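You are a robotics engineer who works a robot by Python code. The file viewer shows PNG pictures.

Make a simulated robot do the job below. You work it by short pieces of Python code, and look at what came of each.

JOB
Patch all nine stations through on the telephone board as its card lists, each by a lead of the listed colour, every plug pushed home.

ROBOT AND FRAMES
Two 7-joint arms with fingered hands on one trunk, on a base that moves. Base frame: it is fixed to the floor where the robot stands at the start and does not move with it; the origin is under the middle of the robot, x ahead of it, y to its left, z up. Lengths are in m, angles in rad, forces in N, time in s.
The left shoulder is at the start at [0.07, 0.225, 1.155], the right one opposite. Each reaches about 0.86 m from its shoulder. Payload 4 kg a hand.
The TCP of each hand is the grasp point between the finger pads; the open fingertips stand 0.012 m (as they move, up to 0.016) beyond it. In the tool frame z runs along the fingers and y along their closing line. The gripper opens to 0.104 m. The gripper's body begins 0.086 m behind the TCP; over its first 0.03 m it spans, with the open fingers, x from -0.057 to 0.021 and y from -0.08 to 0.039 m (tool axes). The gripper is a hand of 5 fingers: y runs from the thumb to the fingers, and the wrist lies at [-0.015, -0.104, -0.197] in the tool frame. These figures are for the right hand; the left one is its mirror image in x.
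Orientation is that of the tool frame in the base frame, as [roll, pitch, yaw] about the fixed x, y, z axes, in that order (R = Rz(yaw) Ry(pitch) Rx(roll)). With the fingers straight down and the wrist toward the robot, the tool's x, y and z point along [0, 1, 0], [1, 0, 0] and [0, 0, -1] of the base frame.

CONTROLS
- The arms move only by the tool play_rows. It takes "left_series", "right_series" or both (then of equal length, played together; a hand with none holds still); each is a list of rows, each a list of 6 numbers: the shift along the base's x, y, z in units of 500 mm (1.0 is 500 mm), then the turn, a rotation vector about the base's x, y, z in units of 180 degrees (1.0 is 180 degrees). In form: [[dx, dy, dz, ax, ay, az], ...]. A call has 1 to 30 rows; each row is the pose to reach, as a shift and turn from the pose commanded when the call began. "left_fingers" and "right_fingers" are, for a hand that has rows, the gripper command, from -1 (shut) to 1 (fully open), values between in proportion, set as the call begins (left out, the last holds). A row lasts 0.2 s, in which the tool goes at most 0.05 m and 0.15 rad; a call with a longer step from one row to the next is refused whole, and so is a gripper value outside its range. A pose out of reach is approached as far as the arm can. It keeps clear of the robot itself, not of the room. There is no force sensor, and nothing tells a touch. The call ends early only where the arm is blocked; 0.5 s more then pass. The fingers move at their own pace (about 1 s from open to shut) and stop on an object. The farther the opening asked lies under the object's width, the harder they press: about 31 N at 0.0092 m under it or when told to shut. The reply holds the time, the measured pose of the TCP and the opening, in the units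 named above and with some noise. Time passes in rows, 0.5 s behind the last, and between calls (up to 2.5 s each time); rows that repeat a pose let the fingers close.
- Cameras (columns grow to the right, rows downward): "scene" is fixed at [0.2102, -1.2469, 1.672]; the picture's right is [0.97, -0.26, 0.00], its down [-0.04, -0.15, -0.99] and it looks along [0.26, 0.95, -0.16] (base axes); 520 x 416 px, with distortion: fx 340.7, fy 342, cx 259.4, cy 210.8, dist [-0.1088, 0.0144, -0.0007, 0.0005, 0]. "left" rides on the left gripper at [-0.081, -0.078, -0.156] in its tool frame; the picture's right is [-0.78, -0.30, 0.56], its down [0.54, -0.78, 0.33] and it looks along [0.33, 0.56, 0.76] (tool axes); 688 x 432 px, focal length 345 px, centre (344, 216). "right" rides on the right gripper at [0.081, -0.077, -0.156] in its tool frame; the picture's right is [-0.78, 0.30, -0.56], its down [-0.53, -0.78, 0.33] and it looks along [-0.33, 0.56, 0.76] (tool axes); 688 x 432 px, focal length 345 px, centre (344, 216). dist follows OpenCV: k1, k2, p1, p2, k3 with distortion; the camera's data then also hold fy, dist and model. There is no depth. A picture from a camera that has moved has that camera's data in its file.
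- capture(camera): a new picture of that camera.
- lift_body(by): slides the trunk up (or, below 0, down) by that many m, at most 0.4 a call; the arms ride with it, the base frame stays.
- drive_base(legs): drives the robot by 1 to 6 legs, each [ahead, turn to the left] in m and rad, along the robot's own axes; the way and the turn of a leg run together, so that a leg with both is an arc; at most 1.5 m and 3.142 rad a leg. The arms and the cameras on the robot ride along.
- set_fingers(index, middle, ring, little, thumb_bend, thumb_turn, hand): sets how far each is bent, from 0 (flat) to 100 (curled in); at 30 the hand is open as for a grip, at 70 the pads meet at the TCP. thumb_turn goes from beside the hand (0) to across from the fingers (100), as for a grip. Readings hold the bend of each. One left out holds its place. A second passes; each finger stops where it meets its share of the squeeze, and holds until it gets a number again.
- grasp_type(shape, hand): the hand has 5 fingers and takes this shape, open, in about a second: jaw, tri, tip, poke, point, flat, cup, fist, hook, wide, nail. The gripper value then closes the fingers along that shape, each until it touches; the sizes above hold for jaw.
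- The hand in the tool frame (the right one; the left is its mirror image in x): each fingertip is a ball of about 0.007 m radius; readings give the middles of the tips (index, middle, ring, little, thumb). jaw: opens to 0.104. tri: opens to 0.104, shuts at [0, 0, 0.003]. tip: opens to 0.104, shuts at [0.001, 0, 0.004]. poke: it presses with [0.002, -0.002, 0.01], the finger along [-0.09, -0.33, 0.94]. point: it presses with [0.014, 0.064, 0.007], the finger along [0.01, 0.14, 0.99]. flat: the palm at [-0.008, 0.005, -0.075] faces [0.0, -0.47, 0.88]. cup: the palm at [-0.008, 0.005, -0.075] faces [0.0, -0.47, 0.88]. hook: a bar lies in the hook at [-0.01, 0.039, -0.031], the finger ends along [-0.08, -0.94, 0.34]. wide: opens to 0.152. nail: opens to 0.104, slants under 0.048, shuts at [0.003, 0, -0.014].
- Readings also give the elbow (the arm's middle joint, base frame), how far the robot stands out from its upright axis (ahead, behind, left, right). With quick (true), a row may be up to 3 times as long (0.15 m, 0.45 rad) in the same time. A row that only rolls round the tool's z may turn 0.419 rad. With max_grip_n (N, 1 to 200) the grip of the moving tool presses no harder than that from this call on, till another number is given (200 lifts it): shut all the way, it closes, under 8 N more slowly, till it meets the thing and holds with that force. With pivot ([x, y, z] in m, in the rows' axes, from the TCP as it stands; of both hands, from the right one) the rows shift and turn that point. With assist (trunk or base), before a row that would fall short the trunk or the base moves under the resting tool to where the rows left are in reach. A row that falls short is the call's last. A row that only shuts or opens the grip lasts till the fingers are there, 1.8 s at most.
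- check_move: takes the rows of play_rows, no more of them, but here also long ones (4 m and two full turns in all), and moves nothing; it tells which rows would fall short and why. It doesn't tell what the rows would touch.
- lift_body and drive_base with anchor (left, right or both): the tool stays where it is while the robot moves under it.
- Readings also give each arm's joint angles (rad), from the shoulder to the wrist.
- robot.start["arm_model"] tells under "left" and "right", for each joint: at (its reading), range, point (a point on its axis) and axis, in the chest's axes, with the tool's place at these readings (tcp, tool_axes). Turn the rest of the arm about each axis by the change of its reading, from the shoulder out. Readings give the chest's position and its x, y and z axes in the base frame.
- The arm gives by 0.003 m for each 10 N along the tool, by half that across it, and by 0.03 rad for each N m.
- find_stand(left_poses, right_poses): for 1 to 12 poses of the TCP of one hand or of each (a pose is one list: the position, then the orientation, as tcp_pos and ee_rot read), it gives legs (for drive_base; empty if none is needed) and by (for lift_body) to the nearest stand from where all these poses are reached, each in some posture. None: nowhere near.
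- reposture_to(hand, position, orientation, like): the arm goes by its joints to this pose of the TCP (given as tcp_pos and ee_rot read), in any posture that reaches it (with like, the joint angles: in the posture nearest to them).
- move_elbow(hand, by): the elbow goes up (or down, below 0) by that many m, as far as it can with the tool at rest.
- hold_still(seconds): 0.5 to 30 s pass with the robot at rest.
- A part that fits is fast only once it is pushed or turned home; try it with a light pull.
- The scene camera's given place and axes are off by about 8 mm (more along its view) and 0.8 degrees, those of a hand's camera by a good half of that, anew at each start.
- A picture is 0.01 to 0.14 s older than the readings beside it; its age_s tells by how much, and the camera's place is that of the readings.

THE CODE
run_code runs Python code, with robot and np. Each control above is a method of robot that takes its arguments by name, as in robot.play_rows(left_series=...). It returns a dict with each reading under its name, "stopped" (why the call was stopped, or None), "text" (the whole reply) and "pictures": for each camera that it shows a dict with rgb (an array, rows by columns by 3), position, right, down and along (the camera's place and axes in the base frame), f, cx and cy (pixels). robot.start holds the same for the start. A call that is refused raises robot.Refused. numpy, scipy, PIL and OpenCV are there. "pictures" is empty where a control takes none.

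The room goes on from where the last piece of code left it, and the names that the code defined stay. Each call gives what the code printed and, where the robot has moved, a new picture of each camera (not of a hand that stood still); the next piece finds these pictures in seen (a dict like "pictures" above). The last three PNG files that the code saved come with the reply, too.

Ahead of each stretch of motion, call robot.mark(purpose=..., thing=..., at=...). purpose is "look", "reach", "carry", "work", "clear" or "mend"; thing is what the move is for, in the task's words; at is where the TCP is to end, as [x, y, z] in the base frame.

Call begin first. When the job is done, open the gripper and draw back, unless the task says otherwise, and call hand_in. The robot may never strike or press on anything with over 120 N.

Request:
begin()

```text
The code runs in /workdir/runs/start0.
time_s: 0.0
left_tcp_pos: [0.3429, 0.5052, 0.9809]
left_ee_rot: [-3.141, 0.0, 1.57]
left_grip_width: 0.1035
left_shape: jaw
left_bend: [30.0, 30.0, 30.0, 30.0, 30.0, 97.0]
left_fingertips: [[-0.0063, 0.0583, 0.0035], [0.0112, 0.0588, 0.0043], [0.0275, 0.0602, 0.0003], [0.0437, 0.0565, -0.0197], [0.0003, -0.0599, 0.0022]]
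left_joint angles: [-0.555, 0.953, 1.103, 2.149, 1.307, -1.553, 0.01]
left_elbow: [-0.0162, 0.5029, 1.0015]
right_tcp_pos: [0.4377, 0.0549, 1.1309]
right_ee_rot: [3.141, -0.001, 1.57]
right_grip_width: 0.1037
right_shape: jaw
right_bend: [30.0, 30.0, 30.0, 30.0, 30.0, 97.0]
right_fingertips: [[0.0059, 0.0584, 0.003], [-0.0111, 0.0595, 0.0041], [-0.0281, 0.0589, 0.0005], [-0.043, 0.0571, -0.0188], [0.0006, -0.0589, 0.0027]]
right_joint angles: [1.953, 0.175, -1.375, 1.871, -1.78, 1.785, -1.494]
right_elbow: [0.3725, -0.2644, 1.2827]
trunk travel left (down, up): [-0.65, 0.29]
robot x, y, heading: [-0.0018, -0.0028, -0.003]
stands out: [0.514, 0.27, 0.578, 0.324]
chest position: [-0.0004, 0.0006, 1.1548]
chest axes: [[1.0, 0.0, -0.0001], [0.0, 1.0, -0.0002], [0.0001, 0.0002, 1.0]]
at 0 s; pictures: scene, right, left
```

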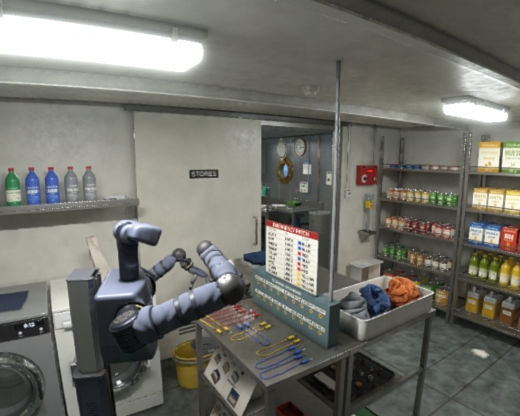

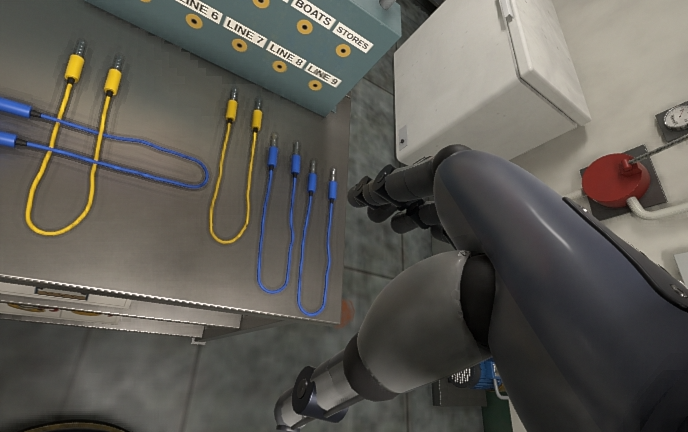

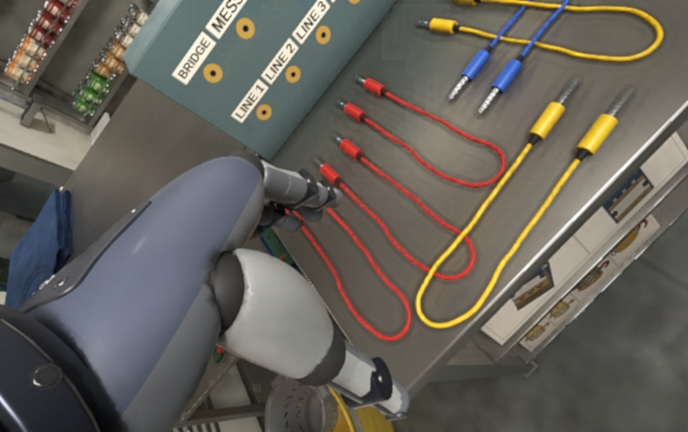

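```python
import numpy as np, cv2
from PIL import Image
st=robot.start
print(st.keys())
for k,v in st.items():
    if k not in('pictures','text'): print(k,v)
for c,p in st['pictures'].items():
    print(c,{k:(v if k!='rgb' else v.shape) for k,v in p.items()})
im=Image.fromarray(st['pictures']['scene']['rgb'])
im.crop((180,200,380,400)).resize((1200,1200),Image.LANCZOS).save('a.png')
Image.fromarray(st['pictures']['right']['rgb']).resize((1376,864),Image.LANCZOS).save('b.png')
Image.fromarray(st['pictures']['left']['rgb']).resize((1376,864),Image.LANCZOS).save('c.png')
```

```text
dict_keys(['stopped', 'text', 'time_s', 'left_tcp_pos', 'left_ee_rot', 'left_grip_width', 'left_shape', 'left_bend', 'left_fingertips', 'left_joint angles', 'left_elbow', 'right_tcp_pos', 'right_ee_rot', 'right_grip_width', 'right_shape', 'right_bend', 'right_fingertips', 'right_joint angles', 'right_elbow', 'trunk travel left (down, up)', 'robot x, y, heading', 'stands out', 'chest position', 'chest axes', 'pictures', 'arm_model'])
stopped None
time_s 0.0
left_tcp_pos [0.3429, 0.5052, 0.9809]
left_ee_rot [-3.141, 0.0, 1.57]
left_grip_width 0.1035
left_shape jaw
left_bend [30.0, 30.0, 30.0, 30.0, 30.0, 97.0]
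left_fingertips [[-0.0063, 0.0583, 0.0035], [0.0112, 0.0588, 0.0043], [0.0275, 0.0602, 0.0003], [0.0437, 0.0565, -0.0197], [0.0003, -0.0599, 0.0022]]
left_joint angles [-0.555, 0.953, 1.103, 2.149, 1.307, -1.553, 0.01]
left_elbow [-0.0162, 0.5029, 1.0015]
right_tcp_pos [0.4377, 0.0549, 1.1309]
right_ee_rot [3.141, -0.001, 1.57]
right_grip_width 0.1037
right_shape jaw
right_bend [30.0, 30.0, 30.0, 30.0, 30.0, 97.0]
right_fingertips [[0.0059, 0.0584, 0.003], [-0.0111, 0.0595, 0.0041], [-0.0281, 0.0589, 0.0005], [-0.043, 0.0571, -0.0188], [0.0006, -0.0589, 0.0027]]
right_joint angles [1.953, 0.175, -1.375, 1.871, -1.78, 1.785, -1.494]
right_elbow [0.3725, -0.2644, 1.2827]
trunk travel left (down, up) [-0.65, 0.29]
robot x, y, heading [-0.0018, -0.0028, -0.003]
stands out [0.514, 0.27, 0.578, 0.324]
chest position [-0.0004, 0.0006, 1.1548]
chest axes [[1.0, 0.0, -0.0001], [0.0, 1.0, -0.0002], [0.0001, 0.0002, 1.0]]
arm_model {'left': {'at': [-0.55571, 0.95278, 1.10392, 2.1478, 1.30725, -1.55299, 0.011], 'range': [[-1.15192, 2.96706], [-0.40143, 2.56563], [-2.56563, 2.56563], [0.03491, 2.51327], [-2.86234, 2.86234], [-2.00713, 2.00713], [-3.00197, 3.00197]], 'point': [[0.0698, 0.1548, 0.0001], [0.0698, 0.2248, 0.0001], [0.0396, 0.3055, -0.0486], [-0.0157, 0.5041, -0.1546], [0.0678, 0.5223, -0.1004], [0.2384, 0.5199, 0.0235], [0.2715, 0.5199, -0.0204]], 'axis': [[0.0, -1.0, -0.0002], [0.8496, 0.0001, -0.5275], [0.3056, -0.8152, 0.492], [0.5651, -0.2606, -0.7828], [-0.809, 0.0112, -0.5877], [-0.0092, -0.9999, -0.0064], [-0.602, 0.0004, 0.7985]], 'slides': [False, False, False, False, False, False, False], 'tcp': [0.3428, 0.5049, -0.1737], 'tool_axes': [[0.0005, 1.0, -0.0002], [1.0, -0.0005, 0.0002], [0.0002, -0.0002, -1.0]]}, 'right': {'at': [1.95285, 0.17541, -1.37462, 1.87117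, -1.77971, 1.78565, -1.49365], 'range': [[-1.15192, 2.96706], [-0.40143, 2.56563], [-2.56563, 2.56563], [0.03491, 2.51327], [-2.86234, 2.86234], [-2.00713, 2.00713], [-3.00197, 3.00197]], 'point': [[0.0698, -0.1552, 0.0], [0.0698, -0.2252, 0.0], [0.1603, -0.2425, 0.0364], [0.3731, -0.2635, 0.1261], [0.3724, -0.1645, 0.147], [0.3327, 0.0408, 0.1734], [0.3658, 0.0408, 0.1295]], 'axis': [[0.0, -1.0, -0.0002], [0.3729, 0.0002, -0.9279], [0.9136, -0.1745, 0.3671], [-0.3973, -0.1922, 0.8973], [-0.1881, 0.9741, 0.1253], [-0.7963, -0.0765, -0.6], [0.6018, 0.0, -0.7987]], 'slides': [False, False, False, False, False, False, False], 'tcp': [0.4372, 0.0559, -0.0238], 'tool_axes': [[0.0005, 1.0, 0.0004], [1.0, -0.0005, -0.0001], [-0.0001, 0.0004, -1.0]]}}
scene {'position': array([ 0.2102, -1.2469,  1.672 ]), 'right': array([ 0.9652, -0.2615,  0.    ]), 'down': array([-0.0413, -0.1524, -0.9875]), 'along': array([ 0.2582,  0.9531, -0.1579]), 'f': 340.7, 'cx': 259.4, 'cy': 210.8, 'fy': 342.0, 'dist': array([-0.1088,  0.0144, -0.0007,  0.0005,  0.    ]), 'model': 'radial', 'age_s': 0.096, 'rgb': (416, 520, 3)}
right {'position': array([0.3606, 0.1369, 1.2843]), 'right': array([ 0.2961, -0.7762,  0.5566]), 'down': array([-0.7778, -0.5342, -0.3314]), 'along': array([ 0.5545, -0.3348, -0.7619]), 'f': 344.6, 'cx': 344.0, 'cy': 216.0, 'age_s': 0.035, 'rgb': (432, 688, 3)}
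left {'position': array([0.2652, 0.4234, 1.1374]), 'right': array([-0.2972, -0.7756, -0.5569]), 'down': array([-0.7763,  0.5359, -0.3319]), 'along': array([ 0.5559,  0.3337, -0.7613]), 'f': 344.6, 'cx': 344.0, 'cy': 216.0, 'age_s': 0.026, 'rgb': (432, 688, 3)}
at 0 s; pictures: a.png, b.png, c.png
```

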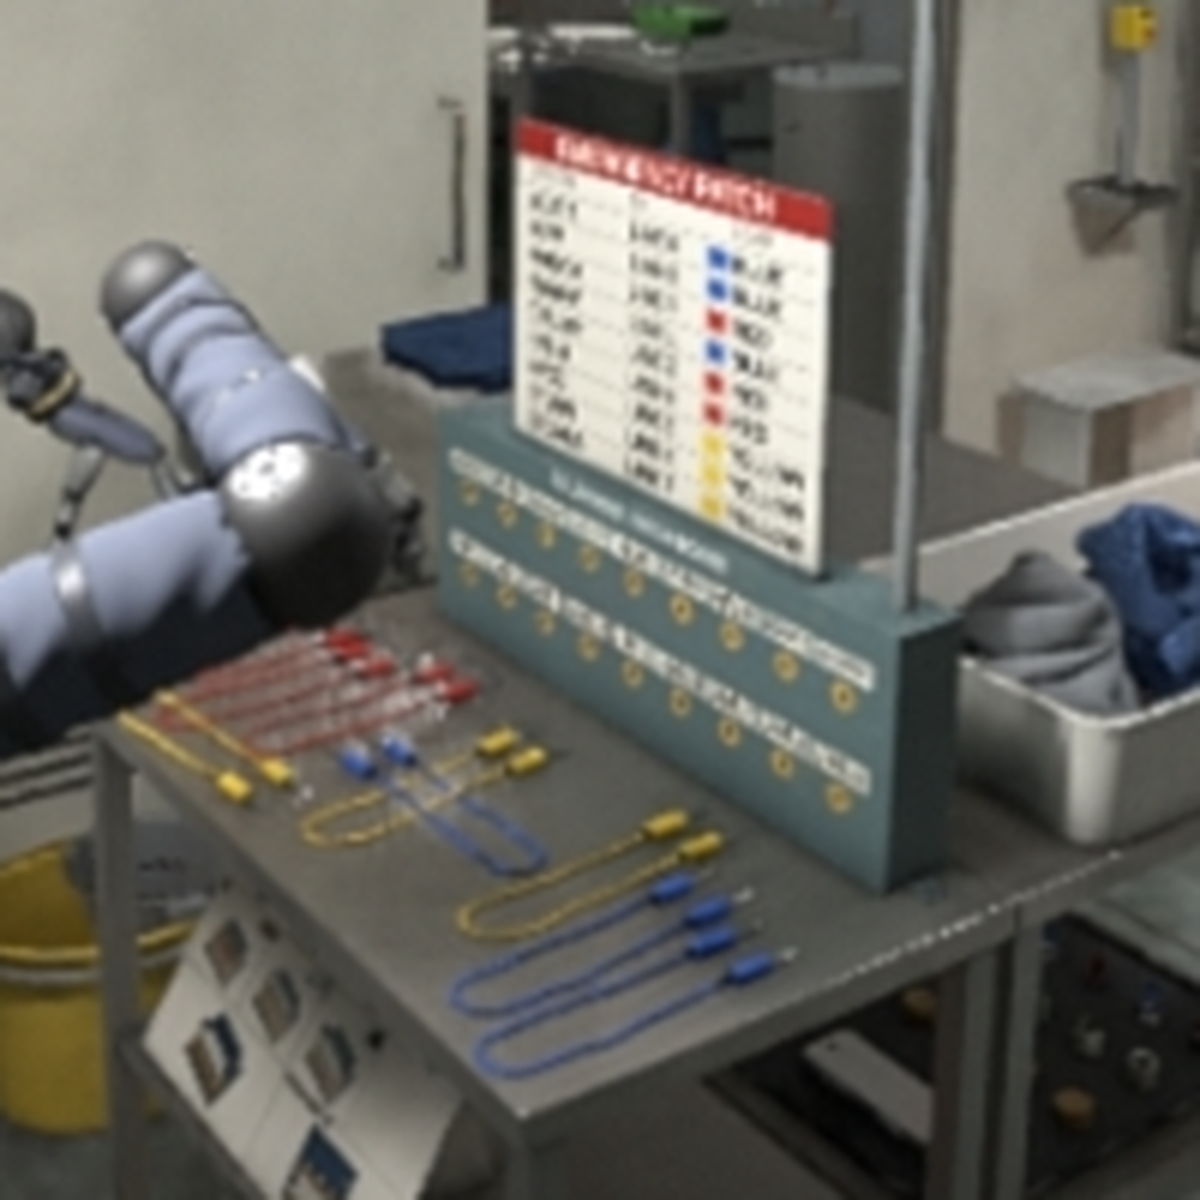

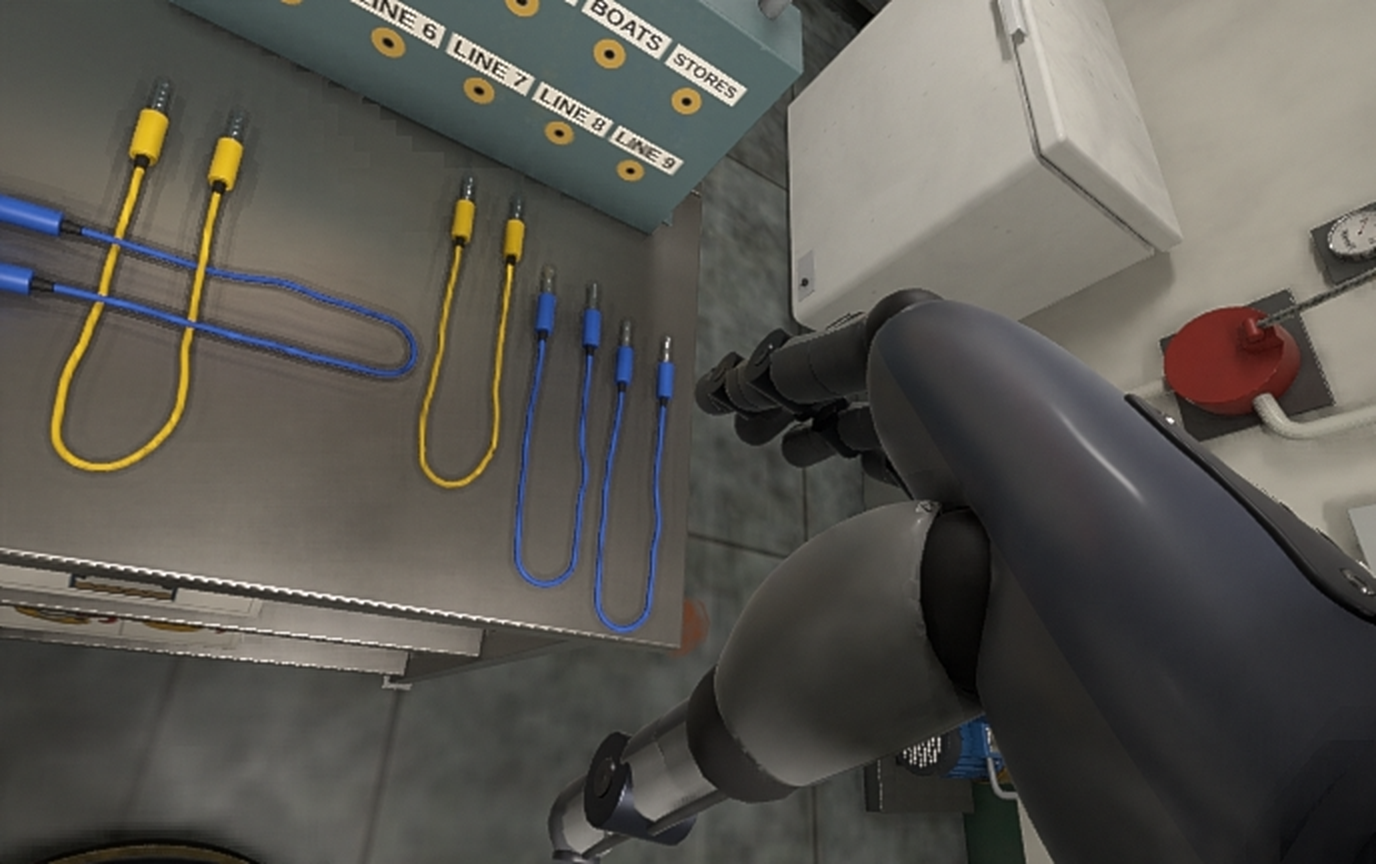

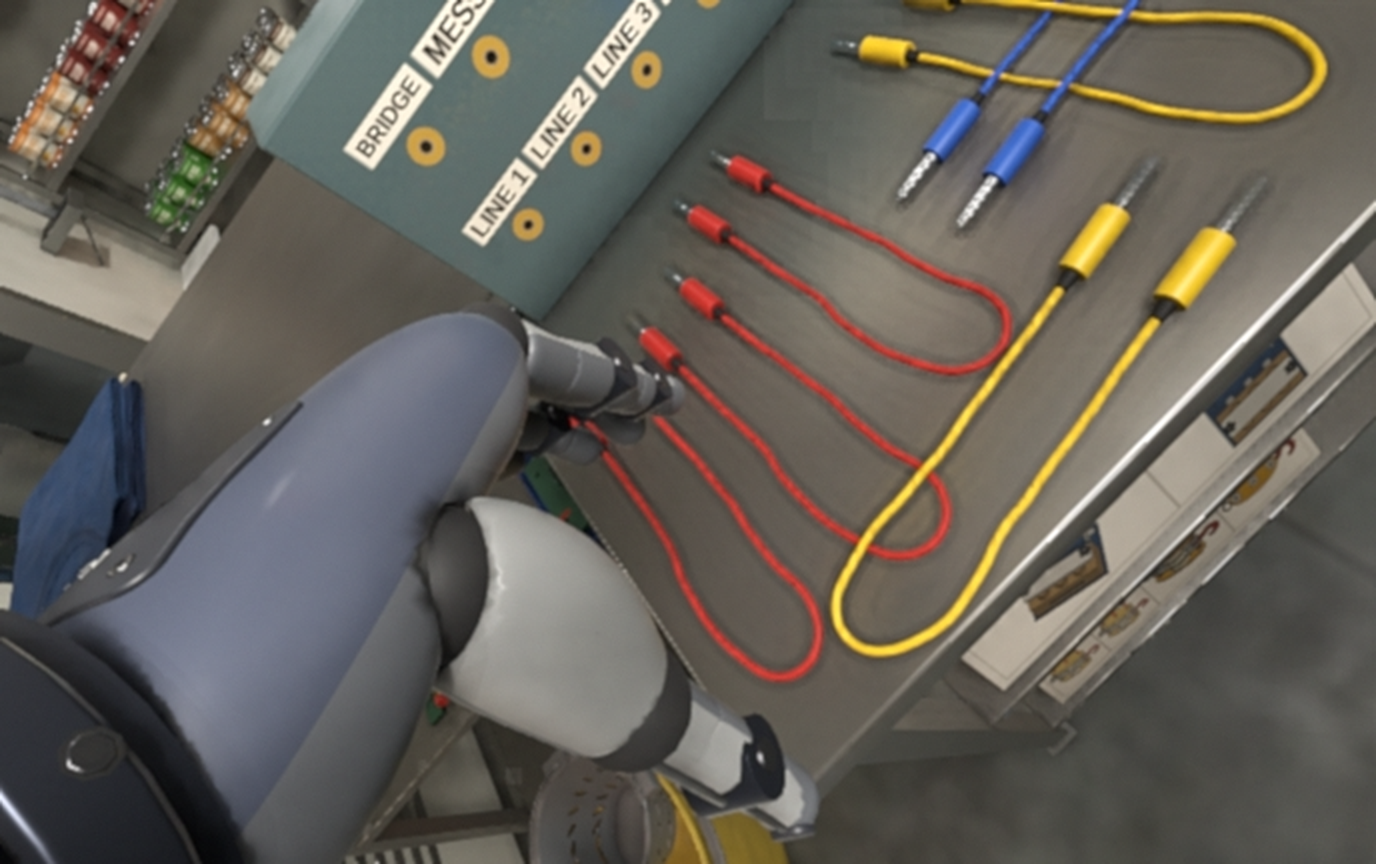

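```python
from scipy.spatial.transform import Rotation as Rot
from scipy.optimize import least_squares
np.set_printoptions(precision=4,suppress=True,linewidth=160)
def avg(cam,n=8):
    ps=[robot.capture(camera=cam) for _ in range(n)]
    p=dict(ps[-1]['pictures'][cam])
    p['rgb']=np.mean([q['pictures'][cam]['rgb'].astype(float) for q in ps],0)
    return p,ps[-1]
S0,r=avg('scene',16)
print(r['text'])
R0,_=avg('right',6); L0,_=avg('left',6)
def u8(a): return np.clip(a,0,255).astype(np.uint8)
def crop(p,box,s,name,grid=0):
    im=Image.fromarray(u8(p['rgb'])).crop(box)
    im=im.resize((int(im.width*s),int(im.height*s)),Image.BICUBIC)
    im.save(name); return im
crop(S0,(255,212,330,302),12,'a.png')
crop(S0,(245,260,345,355),12,'b.png')
print(S0['position'],R0['position'],L0['position'])
```

```text
taken
[ 0.2102 -1.2469  1.672 ] [0.3606 0.1369 1.2843] [0.2652 0.4234 1.1374]
at 0 s; pictures: a.png, b.png
```

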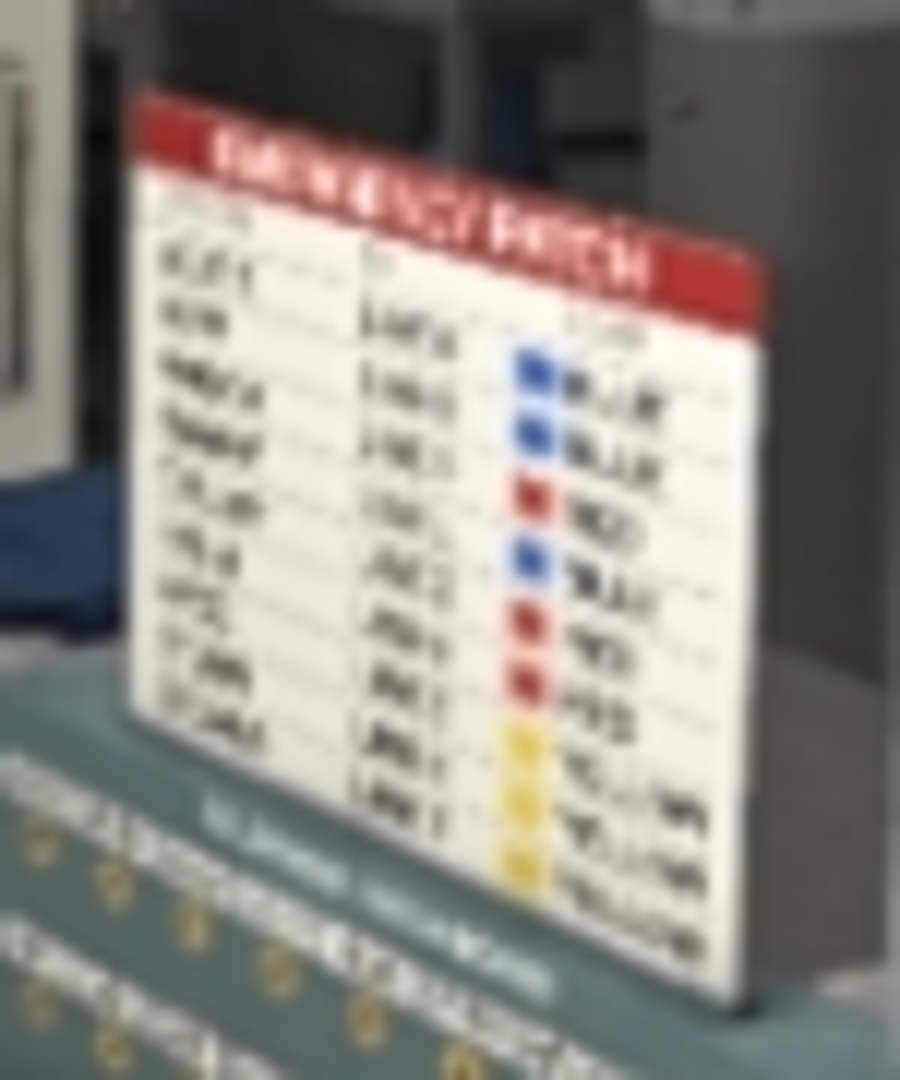

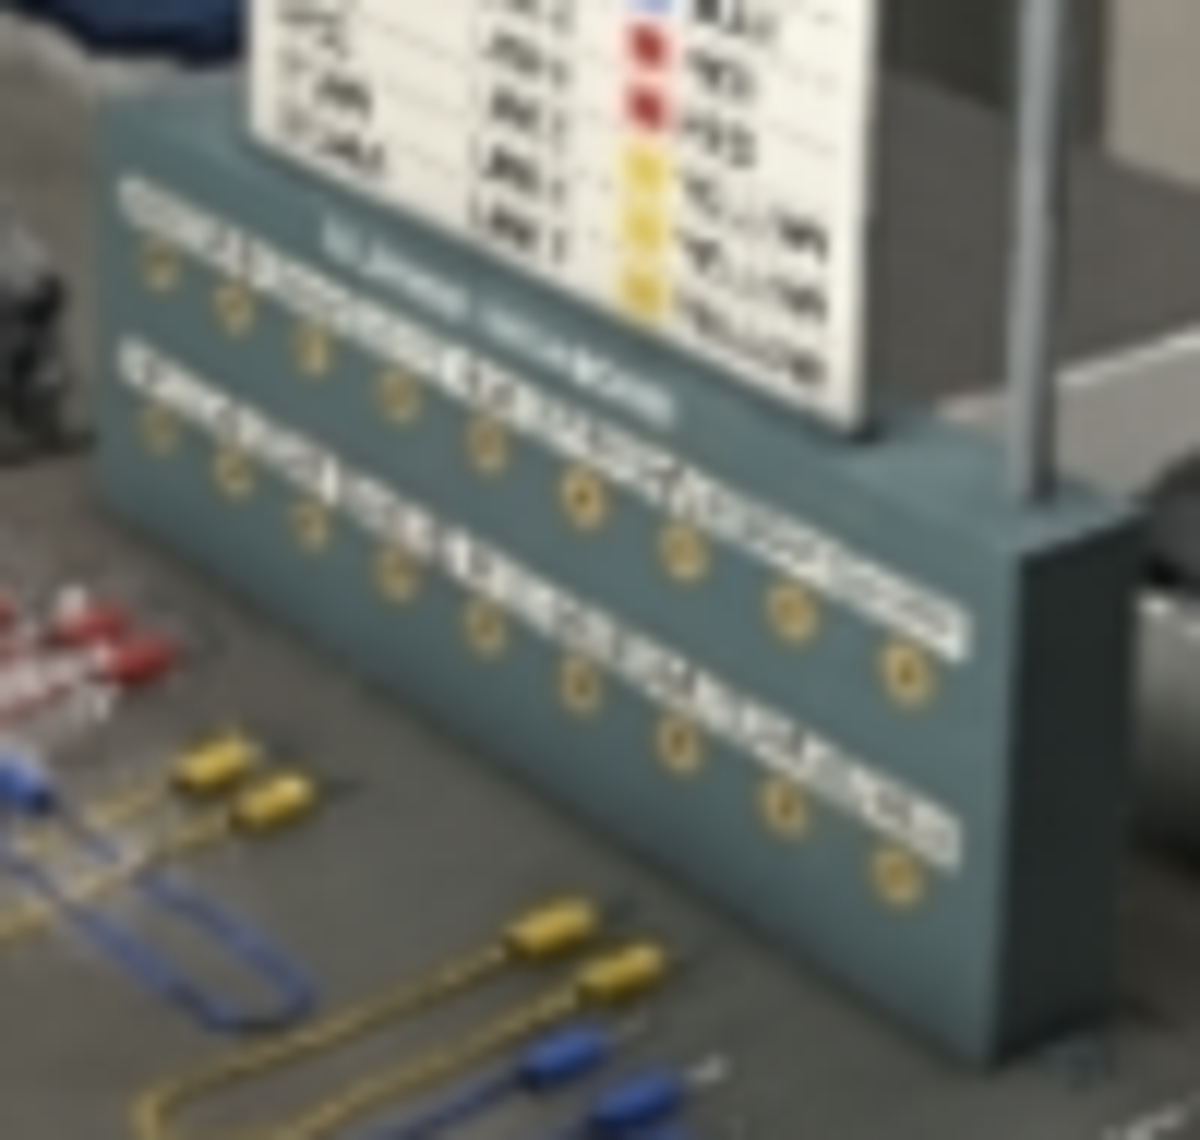

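```python
def Rc(p): 
    M=np.array([p['right'],p['down'],p['along']],float).T
    U,_,Vt=np.linalg.svd(M); return U@Vt
def ray(p,uv):
    x=(uv[0]-p['cx'])/p['f']; y=(uv[1]-p['cy'])/p.get('fy',p['f'])
    if 'dist' in p:
        K=np.array([[p['f'],0,p['cx']],[0,p['fy'],p['cy']],[0,0,1]])
        x,y=cv2.undistortPoints(np.array([[uv]],float),K,p['dist'])[0,0]
    d=Rc(p)@np.array([x,y,1.]); return np.array(p['position'],float),d/np.linalg.norm(d)
def proj(p,X):
    X=np.atleast_2d(X); c=(X-p['position'])@Rc(p)
    if 'dist' in p:
        K=np.array([[p['f'],0,p['cx']],[0,p['fy'],p['cy']],[0,0,1]])
        return cv2.projectPoints(c,np.zeros(3),np.zeros(3),K,p['dist'])[0][:,0]
    return np.c_[p['cx']+p['f']*c[:,0]/c[:,2],p['cy']+p['f']*c[:,1]/c[:,2]]
def tri(obs):
    A=np.zeros((3,3));b=np.zeros(3)
    rs=[ray(p,uv) for p,uv in obs]
    for o,d in rs:
        M=np.eye(3)-np.outer(d,d);A+=M;b+=M@o
    X=np.linalg.solve(A,b)
    return X,[round(float(np.linalg.norm(np.cross(X-o,d))),4) for o,d in rs]
def onz(p,uv,z):
    o,d=ray(p,uv); return o+d*(z-o[2])/d[2]
def onx(p,uv,x):
    o,d=ray(p,uv); return o+d*(x-o[0])/d[0]
sT=[(158,265),(233,305),(313,350),(398,393),(487,442),(583,497),(683,552),(792,610),(906,673)]
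sB=[(157,427),(233,470),(311,524),(397,573),(485,626),(580,683),(679,742),(785,808),(898,877)]
sc=lambda q:(245+q[0]/12-.5,260+q[1]/12-.5)
h=lambda q:(q[0]/2-.5,q[1]/2-.5)
for n,s,p,q in [('T1',sT[0],L0,(425,146)),('T2',sT[1],L0,(490,57)),('B1',sB[0],L0,(527,224)),('B2',sB[1],L0,(586,148)),('B3',sB[2],L0,(646,69)),
  ('B6',sB[5],R0,(388,42)),('B7',sB[6],R0,(479,91)),('B8',sB[7],R0,(559,132)),('B9',sB[8],R0,(630,170)),('T8',sT[7],R0,(609,53)),('T9',sT[8],R0,(686,101))]:
    print(n,*tri([(S0,sc(s)),(p,h(q))]))
print('yel',*tri([(S0,sc((215,765))),(R0,h((150,133)))]))
print('yel',*tri([(S0,sc((275,800))),(R0,h((226,162)))]))
print('yel',*tri([(S0,sc((215,765))),(L0,h((884,52)))]))
print('yel',*tri([(R0,h((150,133))),(L0,h((884,52)))]))
print('yel',*tri([(S0,sc((553,928))),(R0,h((463,219)))]))
print('yel',*tri([(S0,sc((622,972))),(R0,h((514,238)))]))
print('corner',*tri([(S0,sc((990,1065))),(R0,h((652,234)))]))
print('corner',*tri([(S0,sc((100,500))),(L0,h((540,318)))]))
```

```text
T1 [0.7014 0.6013 0.9509] [0.0064, 0.0064]
T2 [0.7211 0.5357 0.9521] [0.0057, 0.0057]
B1 [0.7015 0.602  0.8638] [0.0047, 0.0047]
B2 [0.7215 0.5358 0.8655] [0.0036, 0.0036]
B3 [0.7414 0.4702 0.8652] [0.005, 0.005]
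B6 [0.8108 0.2968 0.8556] [0.0031, 0.0031]
B7 [0.8291 0.2288 0.8581] [0.0026, 0.0026]
B8 [0.8492 0.1627 0.8591] [0.0032, 0.0032]
B9 [0.8687 0.0966 0.8601] [0.0031, 0.0031]
T8 [0.8489 0.1619 0.9478] [0.0043, 0.0043]
T9 [0.8679 0.0955 0.9489] [0.0041, 0.0041]
yel [0.6653 0.3698 0.7981] [0.0006, 0.0006]
yel [0.68   0.3283 0.7995] [0.0004, 0.0004]
yel [0.6585 0.3433 0.8138] [0.002, 0.002]
yel [0.6396 0.3497 0.8353] [0.0031, 0.0031]
yel [0.7573 0.1855 0.8052] [0.001, 0.001]
yel [0.7719 0.1447 0.806 ] [0.0015, 0.0015]
corner [0.8835 0.0414 0.8053] [0.0015, 0.0015]
corner [0.6855 0.6544 0.8038] [0.0044, 0.0044]
at 0 s; pictures: none, as the robot has not moved
```

```python
from scipy import ndimage as ndi
def ring_center(p,uv,r):
    im=p['rgb'].astype(float)
    u,v=int(round(uv[0])),int(round(uv[1]))
    u0,v0=max(u-r,0),max(v-r,0)
    sub=im[v0:v+r+1,u0:u+r+1]
    y=sub[...,0]-sub[...,2]
    big=cv2.resize(y,None,fx=8,fy=8,interpolation=cv2.INTER_CUBIC)
    lo=np.percentile(big,15); hi=np.percentile(big,97)
    m=ndi.binary_fill_holes(big>(lo+hi)/2)
    lab,n=ndi.label(m); 
    k=lab[int((uv[1]-v0+.5)*8),int((uv[0]-u0+.5)*8)]
    if k==0: return None
    yy,xx=np.nonzero(lab==k)
    return np.array([u0+(xx.mean()+.5)/8-.5,v0+(yy.mean()+.5)/8-.5])
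obs=[]
for i in range(9):
    obs.append(('scene',S0,(1,i),np.array(sc(sT[i])))); obs.append(('scene',S0,(0,i),np.array(sc(sB[i]))))
for c,p,j,q in [('left',L0,(1,0),(425,146)),('left',L0,(1,1),(490,57)),('left',L0,(0,0),(527,224)),('left',L0,(0,1),(586,148)),('left',L0,(0,2),(646,69)),
  ('right',R0,(0,5),(388,42)),('right',R0,(0,6),(479,91)),('right',R0,(0,7),(559,132)),('right',R0,(0,8),(630,170)),('right',R0,(1,7),(609,53)),('right',R0,(1,8),(686,101))]:
    c2=ring_center(p,h(q),13); print(j,h(q),c2); obs.append((c,p,j,c2))
def corr(p,e):
    q=dict(p); R=Rc(p); q['position']=np.array(p['position'])+R@e[:3]; R2=R@Rot.from_rotvec(e[3:]).as_matrix()
    q['right'],q['down'],q['along']=R2.T; return q
def jackpos(b,j):
    x,y,z,yaw,pitch,dz=b
    return np.array([x,y,z])+np.array([np.sin(yaw),-np.cos(yaw),0])*pitch*(j[1]-4)+np.array([0,0,dz*j[0]])
ci={'scene':0,'left':1,'right':2}
def res(v):
    b=v[:6];E=v[6:].reshape(3,6);r=[]
    for c,p,j,uv in obs:
        r+=list((proj(corr(p,E[ci[c]]),jackpos(b,j))[0]-uv)/0.3)
    r+=list(E[0]/np.array([.005,.005,.008,.008,.008,.008]))
    for k in(1,2): r+=list(E[k]/np.array([.003,.003,.004,.005,.005,.005]))
    return np.array(r)
s=least_squares(res,np.r_[.785,.35,.86,.32,.067,.088,np.zeros(18)])
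print(s.x[:6],np.degrees(s.x[3]),s.x[6:].reshape(3,6),s.cost, np.sqrt(np.diag(np.linalg.inv(s.jac.T@s.jac)))[:6])
B=s.x[:6].copy();E={c:s.x[6:].reshape(3,6)[k] for c,k in ci.items()}
Sc,Lc,Rcc=corr(S0,E['scene']),corr(L0,E['left']),corr(R0,E['right'])
print('yel',*tri([(Sc,sc((215,765))),(Rcc,h((150,133))),(Lc,h((884,52)))]))
print('yel',*tri([(Sc,sc((275,800))),(Rcc,h((226,162)))]))
print('yel',*tri([(Sc,sc((215,765))),(Rcc,h((150,133)))]))
print('yel',*tri([(Sc,sc((553,928))),(Rcc,h((463,219)))]))
print('yel',*tri([(Sc,sc((622,972))),(Rcc,h((514,238)))]))
print('corner',*tri([(Sc,sc((990,1065))),(Rcc,h((652,234)))]))
print('corner',*tri([(Sc,sc((100,500))),(Lc,h((540,318)))]))
```

```text
(1, 0) (212.0, 72.5) [212.5021  72.6666]
(1, 1) (244.5, 28.0) [244.9406  27.9509]
(0, 0) (263.0, 111.5) [263.4844 111.7323]
(0, 1) (292.5, 73.5) [292.5955  73.7434]
(0, 2) (322.5, 34.0) [322.7718  34.3924]
(0, 5) (193.5, 20.5) [193.6522  20.6558]
(0, 6) (239.0, 45.0) [239.1666  44.7194]
(0, 7) (279.0, 65.5) [279.1515  65.9214]
(0, 8) (314.5, 84.5) [314.7364  84.783 ]
(1, 7) (304.0, 26.0) [304.246   26.4122]
(1, 8) (342.5, 50.0) [342.7362  50.0363]
[0.7703 0.3459 0.8775 0.3138 0.0667 0.0858] 17.980027591911846 [[-0.0017 -0.0022  0.0026  0.006  -0.0048  0.0005]
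 [-0.0016  0.0012 -0.0003 -0.0006 -0.0018  0.0001]
 [ 0.0015  0.001   0.0043 -0.0013  0.0055 -0.0026]] 4.974881461351654 [0.0039 0.0029 0.0037 0.0045 0.0004 0.0006]
yel [0.6481 0.3487 0.8261] [0.0003, 0.0005, 0.0006]
yel [0.6633 0.3104 0.8264] [0.001, 0.001]
yel [0.648  0.3483 0.8268] [0.0002, 0.0002]
yel [0.7418 0.1772 0.8265] [0.0004, 0.0004]
yel [0.7569 0.1384 0.8262] [0.0001, 0.0001]
corner [0.8684 0.0389 0.8228] [0.0008, 0.0008]
corner [0.6705 0.6492 0.821 ] [0.0005, 0.0005]
at 0 s; pictures: none, as the robot has not moved
```

```python
def frame(B):
    yaw=B[3]; n=np.array([np.cos(yaw),np.sin(yaw),0]); l=np.array([-np.sin(yaw),np.cos(yaw),0]); O=np.array([B[0],B[1],0.]); return O,n,l
O,N,Lf=frame(B); Z=np.array([0,0,1.])
def W(a,b,z): return O+N*a+Lf*b+Z*z      # a: into board, b: left
def toB(X): X=np.array(X)-O; return np.array([X@N,X@Lf,X[2]])
def topview(p,z,a0=-.45,a1=.08,b0=-.45,b1=.45,s=1600,grid=True):
    aa=a1-np.arange(int((a1-a0)*s))/s; bb=b1-np.arange(int((b1-b0)*s))/s
    A,Bm=np.meshgrid(aa,bb,indexing='ij')
    X=O+A.reshape(-1,1)*N+Bm.reshape(-1,1)*Lf+Z*z
    uv=proj(p,X).reshape(A.shape+(2,)).astype(np.float32)
    front=(((X-p['position'])@Rc(p))[:,2]>0.01).reshape(A.shape)
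    uv[~front]=-10
    im=cv2.remap(u8(p['rgb']),uv[...,0],uv[...,1],cv2.INTER_CUBIC)
    if grid:
        st_=0.05 if s<3000 else 0.01
        for a in np.arange(np.ceil(a0/st_)*st_,a1,st_):
            y=int(round((a1-a)*s)); cv2.line(im,(0,y),(14,y),(255,255,255),1); cv2.putText(im,'%.2f'%a,(16,y+4),0,.4,(255,255,255),1)
            for b in np.arange(np.ceil(b0/st_)*st_,b1,st_): cv2.circle(im,(int(round((b1-b)*s)),y),1,(0,255,0),-1)
        for b in np.arange(np.ceil(b0/st_)*st_,b1,st_):
            x=int(round((b1-b)*s)); cv2.putText(im,'%.2f'%b,(x-15,12),0,.4,(255,255,255),1)
    return im
for nm,p in (('a',Sc),('b',Lc),('c',Rcc)): Image.fromarray(topview(p,.826)).save(nm+'.png')
print(toB([0,0,0]))
```

```text
[-0.8395 -0.0912  0.    ]
at 0 s; pictures: a.png, b.png, c.png
```

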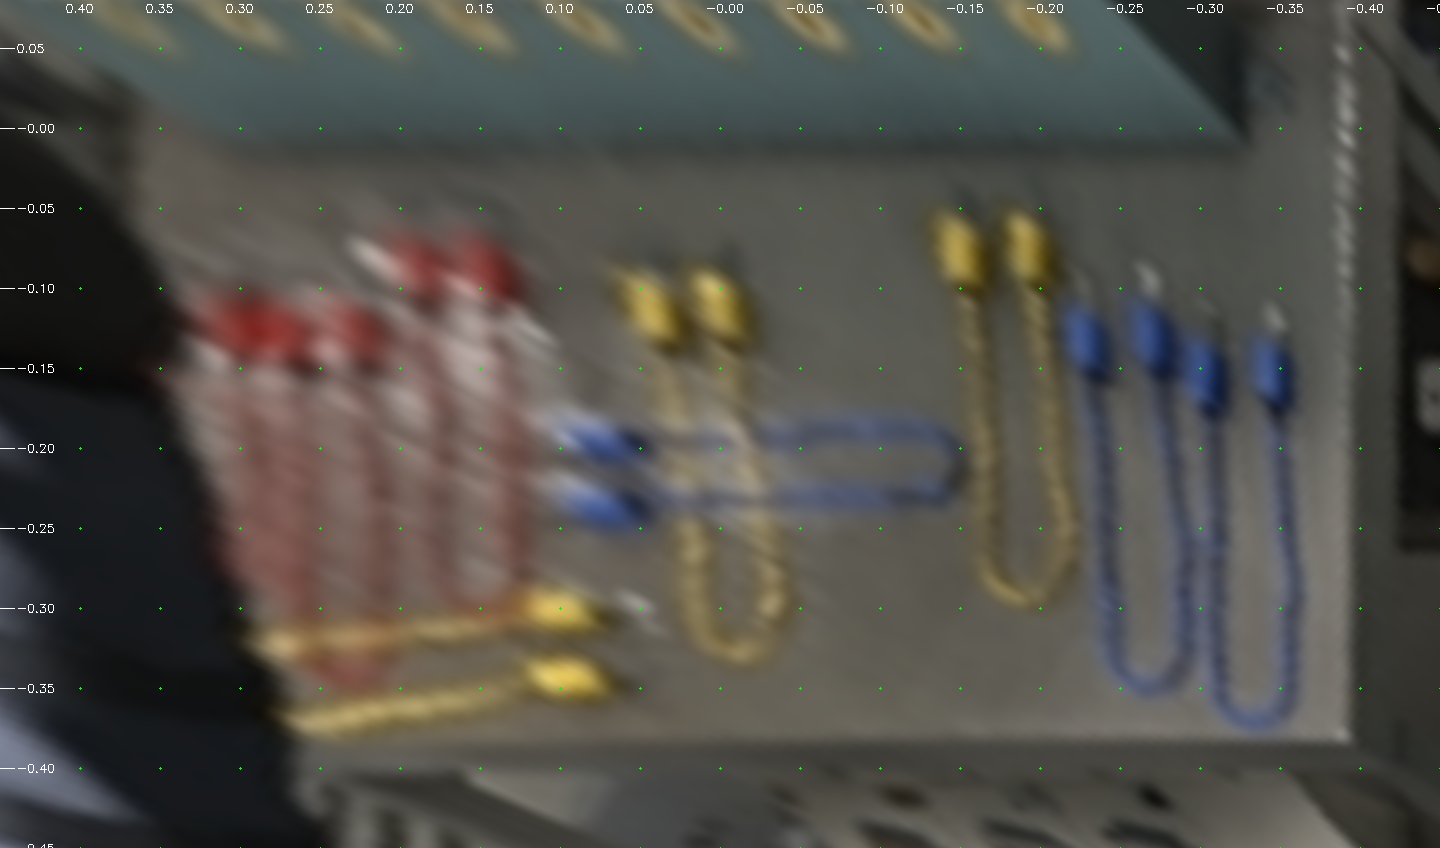

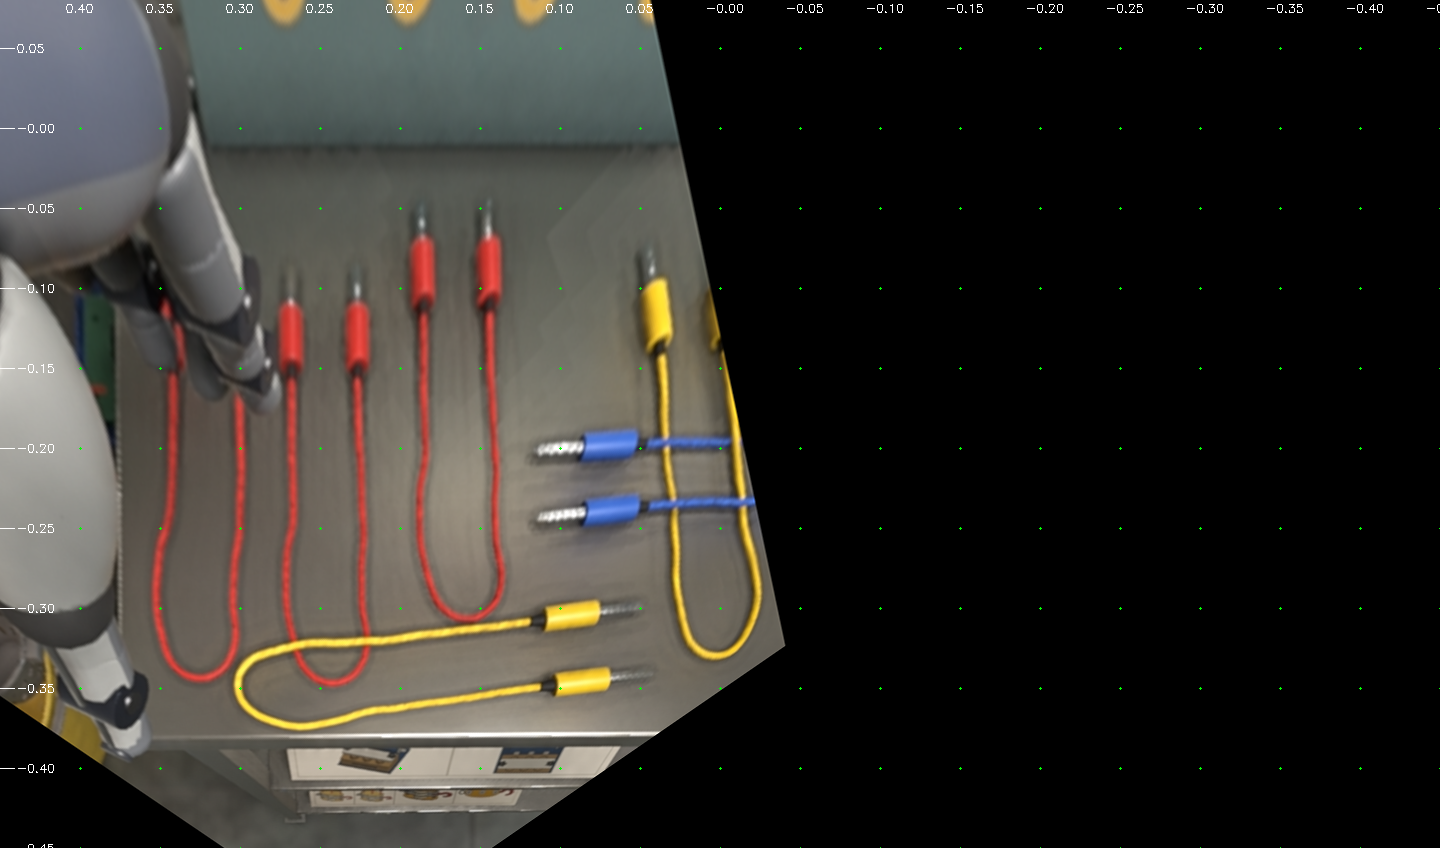

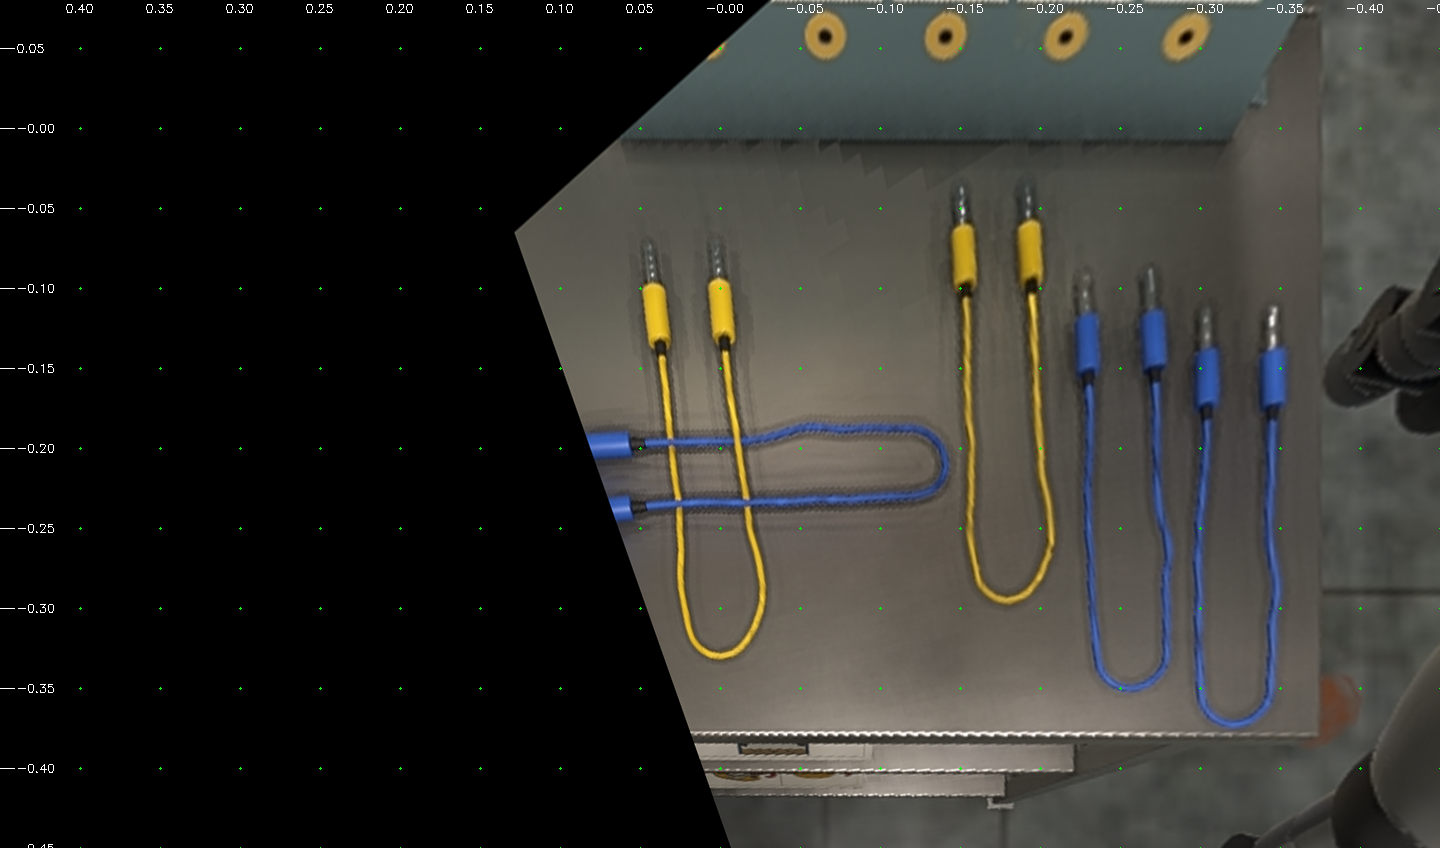

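```python
AM=st['arm_model']
def fk(hand,q,full=False):
    m=AM[hand]; R=np.eye(3); t=np.zeros(3); pts=[];axs=[]
    for i in range(7):
        p=np.array(m['point'][i]); a=np.array(m['axis'][i]); a=a/np.linalg.norm(a)
        pts.append(R@p+t); axs.append(R@a)
        Ri=Rot.from_rotvec(a*(q[i]-m['at'][i])).as_matrix()
        t=R@(p-Ri@p)+t; R=R@Ri
    P=R@np.array(m['tcp'])+t; T=R@np.array(m['tool_axes']).T
    return (P,T,np.array(pts),np.array(axs)) if full else (P,T)
for hd in('left','right'):
    P,T,pts,axs=fk(hd,AM[hd]['at'],True)
    print(hd,np.linalg.norm(pts[3]-pts[1]),np.linalg.norm(pts[5]-pts[3]),T.T@(pts[5]-P),T.T@axs[6])
    print(fk(hd,np.zeros(7),True)[2])
def ik(hand,P,T,q0,wq=0.02,qref=None):
    rg=np.array(AM[hand]['range']); qref=np.array(q0) if qref is None else qref
    q=np.clip(np.array(q0,float),rg[:,0]+.02,rg[:,1]-.02)
    for it in range(80):
        p,t,pts,axs=fk(hand,q,True)
        e=np.r_[P-p,0.3*Rot.from_matrix(T@t.T).as_rotvec()]
        J=np.r_[np.cross(axs,p-pts).T,0.3*axs.T]
        Jp=J.T@np.linalg.inv(J@J.T+1e-4*np.eye(6))
        dq=Jp@e+(np.eye(7)-Jp@J)@((qref-q)*wq)
        dq*=min(1,.3/np.abs(dq).max())
        q=np.clip(q+dq,rg[:,0]+.02,rg[:,1]-.02)
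        if np.linalg.norm(e)<3e-4 and it>10: break
    return q,np.linalg.norm(e)
def gripR(hand,d,th):
    # plug direction d (horizontal unit), tilt th of the fingers from straight down toward d; index side leads
    d=np.array(d,float); z=np.sin(th)*d-np.cos(th)*Z; x=np.cos(th)*d+np.sin(th)*Z
    if hand=='left': x=-x
    return np.array([x,np.cross(z,x),z]).T
ex=np.array([1.,0,0]);ey=np.array([0,1.,0])
th=np.radians(38)
for a0 in(-.76,-.72):
  print('stand',a0)
  for b in(-.267,-.133,0,.067,.133):
    for z in(.8775,.963):
        P=np.array([-0.02-a0,b,z-1.155]); q,e=ik('right',P,gripR('right',ex,th),[.6,.4,-.6,1.5,-1,1,0])
        print(b,z,q.round(2),round(e,4),fk('right',q,True)[2][3].round(2))
```

```text
left 0.3305311331781017 0.31070252654267233 [ 0.0149 -0.1044 -0.1972] [-0.0001 -0.6018 -0.7986]
[[ 0.0698  0.1548  0.0001]
 [ 0.0698  0.2248  0.0001]
 [ 0.0699  0.2249 -0.0989]
 [ 0.0898  0.225  -0.3298]
 [ 0.0698  0.225  -0.429 ]
 [ 0.0698  0.225  -0.6399]
 [ 0.0698  0.225  -0.6949]]
right 0.3306947081523985 0.31059288465771395 [-0.0151 -0.1045 -0.1972] [-0.      0.6019  0.7986]
[[ 0.0698 -0.1552  0.    ]
 [ 0.0698 -0.2252 -0.    ]
 [ 0.0699 -0.2252 -0.0991]
 [ 0.0899 -0.2251 -0.3301]
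 [ 0.0699 -0.2251 -0.4293]
 [ 0.0698 -0.2251 -0.6401]
 [ 0.0699 -0.225  -0.695 ]]
stand -0.76
-0.267 0.8775 [ 1.38  0.45 -1.66  1.17 -2.56  1.47 -0.45] 0.0 [ 0.37 -0.35 -0.06]
-0.267 0.963 [ 1.52  0.49 -1.63  1.25 -2.47  1.57 -0.53] 0.0 [ 0.37 -0.36 -0.02]
-0.133 0.8775 [ 1.43  0.11 -1.77  0.96 -2.44  1.54 -0.35] 0.0 [ 0.4  -0.24 -0.05]
-0.133 0.963 [ 1.57  0.15 -1.73  1.05 -2.36  1.64 -0.41] 0.0 [ 0.4  -0.26 -0.  ]
0 0.8775 [ 1.36 -0.38 -1.85  0.19 -2.33  1.4  -0.51] 0.0556 [ 0.36 -0.08 -0.07]
0 0.963 [ 1.55 -0.33 -1.81  0.47 -2.26  1.57 -0.49] 0.0001 [ 0.38 -0.1  -0.01]
0.067 0.8775 [ 1.35 -0.38 -1.88  0.11 -2.32  1.43 -0.49] 0.0644 [ 0.36 -0.08 -0.07]
0.067 0.963 [ 1.54 -0.38 -1.81  0.39 -2.26  1.61 -0.47] 0.1732 [ 0.37 -0.08 -0.01]
0.133 0.8775 [ 1.35 -0.38 -1.87  0.05 -2.33  1.5  -0.46] 0.2218 [ 0.36 -0.08 -0.07]
0.133 0.963 [ 1.5  -0.38 -1.84  0.1  -2.26  1.57 -0.53] 0.1625 [ 0.37 -0.08 -0.03]
stand -0.72
-0.267 0.8775 [ 1.36  0.55 -1.64  1.39 -2.59  1.57 -0.38] 0.0 [ 0.36 -0.38 -0.06]
-0.267 0.963 [ 1.5   0.58 -1.61  1.46 -2.49  1.68 -0.47] 0.0 [ 0.36 -0.39 -0.02]
-0.133 0.8775 [ 1.43  0.2  -1.77  1.2  -2.45  1.66 -0.24] 0.0 [ 0.39 -0.27 -0.05]
-0.133 0.963 [ 1.57  0.24 -1.72  1.29 -2.36  1.75 -0.31] 0.0 [ 0.4  -0.28 -0.  ]
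0 0.8775 [ 1.43 -0.23 -1.85  0.75 -2.32  1.62 -0.26] 0.0 [ 0.38 -0.13 -0.05]
0 0.963 [ 1.59 -0.18 -1.8   0.86 -2.24  1.73 -0.31] 0.0 [ 0.39 -0.15  0.  ]
0.067 0.8775 [ 1.37 -0.38 -1.81  0.39 -2.38  1.59 -0.36] 0.1547 [ 0.36 -0.08 -0.07]
0.067 0.963 [ 1.53 -0.38 -1.77  0.42 -2.29  1.66 -0.44] 0.0708 [ 0.37 -0.08 -0.02]
0.133 0.8775 [ 1.37 -0.38 -1.85  0.35 -2.34  1.65 -0.32] 0.2815 [ 0.36 -0.08 -0.07]
0.133 0.963 [ 1.49 -0.38 -1.81  0.05 -2.28  1.63 -0.52] 0.2817 [ 0.37 -0.08 -0.03]
at 0 s; pictures: none, as the robot has not moved
```

```python
def ona(p,uv,a):
    o,d=ray(p,uv); return o+d*(a-(o-O)@N)/(d@N)
for uv in[(266.3,219.3),(318.3,232.7),(316.3,295.5),(265.7,271)]: print([toB(ona(Sc,uv,a)) for a in(.03,.04,.05)])
for q in[(1020,575),(990,1065),(100,100),(100,500)]: print(toB(ona(Sc,sc(q),0)))
print(toB(onz(Sc,sc((1140,515)),1.02)),toB(onz(Sc,sc((1030,500)),1.02)),toB(onz(Sc,sc((855,435)),1.02)),toB(onz(Sc,sc((255,135)),1.02)))
def Rm(e): return Rot.from_euler('xyz',e).as_matrix()
CAMT={}
for hd in('left','right'):
    T=Rm(st[hd+'_ee_rot']); p=st['pictures'][hd]
    CAMT[hd]=(T.T@(p['position']-np.array(st[hd+'_tcp_pos'])),T.T@Rc(p)); print(CAMT[hd])
def camat(hd,P,T):
    t,R=CAMT[hd]; R2=T@R
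    return dict(position=P+T@t,right=R2[:,0],down=R2[:,1],along=R2[:,2],f=344.6,cx=344.,cy=216.)
P0=np.array(st['right_tcp_pos']);T0=Rm(st['right_ee_rot']);wr=P0+T0@[-.015,-.104,-.197]
card=[W(.04,b,z) for b in(.19,-.19) for z in(1.02,1.32)]
J4=[jackpos(B,j) for j in[(0,0),(1,0),(0,8),(1,8)]]
for pit,yw,rl in[(35,25,0),(40,30,0),(35,35,0),(40,35,15),(45,30,20),(35,30,20)]:
    D=Rot.from_euler('xyz',[rl,-pit,yw],degrees=True).as_matrix(); T=D@T0; P=wr+D@(P0-wr)
    c=camat('right',P,T); print(pit,yw,rl,toB(P),proj(c,card).round().tolist(),proj(c,J4).round().tolist(),proj(c,P+T@[0.006,.06,0]).round())
```

```text
[array([0.03  , 0.222 , 1.3362]), array([0.04  , 0.2368, 1.333 ]), array([0.05  , 0.2516, 1.3297])]
[array([ 0.03  , -0.2047,  1.3377]), array([ 0.04  , -0.1939,  1.3345]), array([ 0.05  , -0.1832,  1.3313])]
[array([ 0.03  , -0.2045,  1.0328]), array([ 0.04  , -0.1938,  1.0268]), array([ 0.05  , -0.183 ,  1.0207])]
[array([0.03  , 0.227 , 1.0327]), array([0.04  , 0.2418, 1.0267]), array([0.05  , 0.2567, 1.0206])]
[ 0.     -0.3247  1.0252]
[ 0.     -0.3214  0.8226]
[0.     0.3198 1.0316]
[0.     0.3219 0.8192]
[ 0.0846 -0.3038  1.02  ] [ 0.0597 -0.2692  1.02  ] [ 0.0468 -0.1826  1.02  ] [0.0537 0.2617 1.02  ]
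(array([-0.0819, -0.0777, -0.1565]), array([[-0.7758,  0.5353,  0.3341],
       [-0.2963, -0.7765,  0.5561],
       [ 0.5571,  0.3324,  0.761 ]]))
(array([ 0.0821, -0.0771, -0.1534]), array([[-0.7755, -0.5351, -0.3351],
       [ 0.297 , -0.7775,  0.5543],
       [-0.5572,  0.3303,  0.7619]]))
35 25 0 [-0.315  -0.1171  1.2262] [[100.0, 127.0], [201.0, -69.0], [307.0, 269.0], [428.0, 131.0]] [[-8.0, 175.0], [11.0, 128.0], [291.0, 357.0], [320.0, 327.0]] [[367. 192.]]
40 30 0 [-0.3112 -0.0986  1.2439] [[118.0, 176.0], [221.0, 4.0], [313.0, 313.0], [431.0, 176.0]] [[12.0, 222.0], [35.0, 178.0], [296.0, 408.0], [326.0, 375.0]] [[367. 192.]]
35 35 0 [-0.3248 -0.0839  1.2262] [[177.0, 161.0], [278.0, -1.0], [349.0, 303.0], [477.0, 173.0]] [[86.0, 199.0], [107.0, 160.0], [329.0, 393.0], [359.0, 364.0]] [[367. 192.]]
40 35 15 [-0.3383 -0.0352  1.252 ] [[241.0, 247.0], [309.0, 95.0], [422.0, 362.0], [526.0, 211.0]] [[170.0, 293.0], [185.0, 257.0], [417.0, 465.0], [445.0, 430.0]] [[367. 192.]]
45 30 20 [-0.3305 -0.0347  1.2743] [[224.0, 285.0], [283.0, 129.0], [417.0, 388.0], [504.0, 227.0]] [[152.0, 340.0], [165.0, 300.0], [423.0, 499.0], [447.0, 458.0]] [[367. 192.]]
35 30 20 [-0.3425 -0.0373  1.2402] [[252.0, 225.0], [306.0, 65.0], [436.0, 325.0], [537.0, 170.0]] [[188.0, 274.0], [198.0, 238.0], [437.0, 420.0], [462.0, 387.0]] [[367. 192.]]
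at 0 s; pictures: none, as the robot has not moved
```

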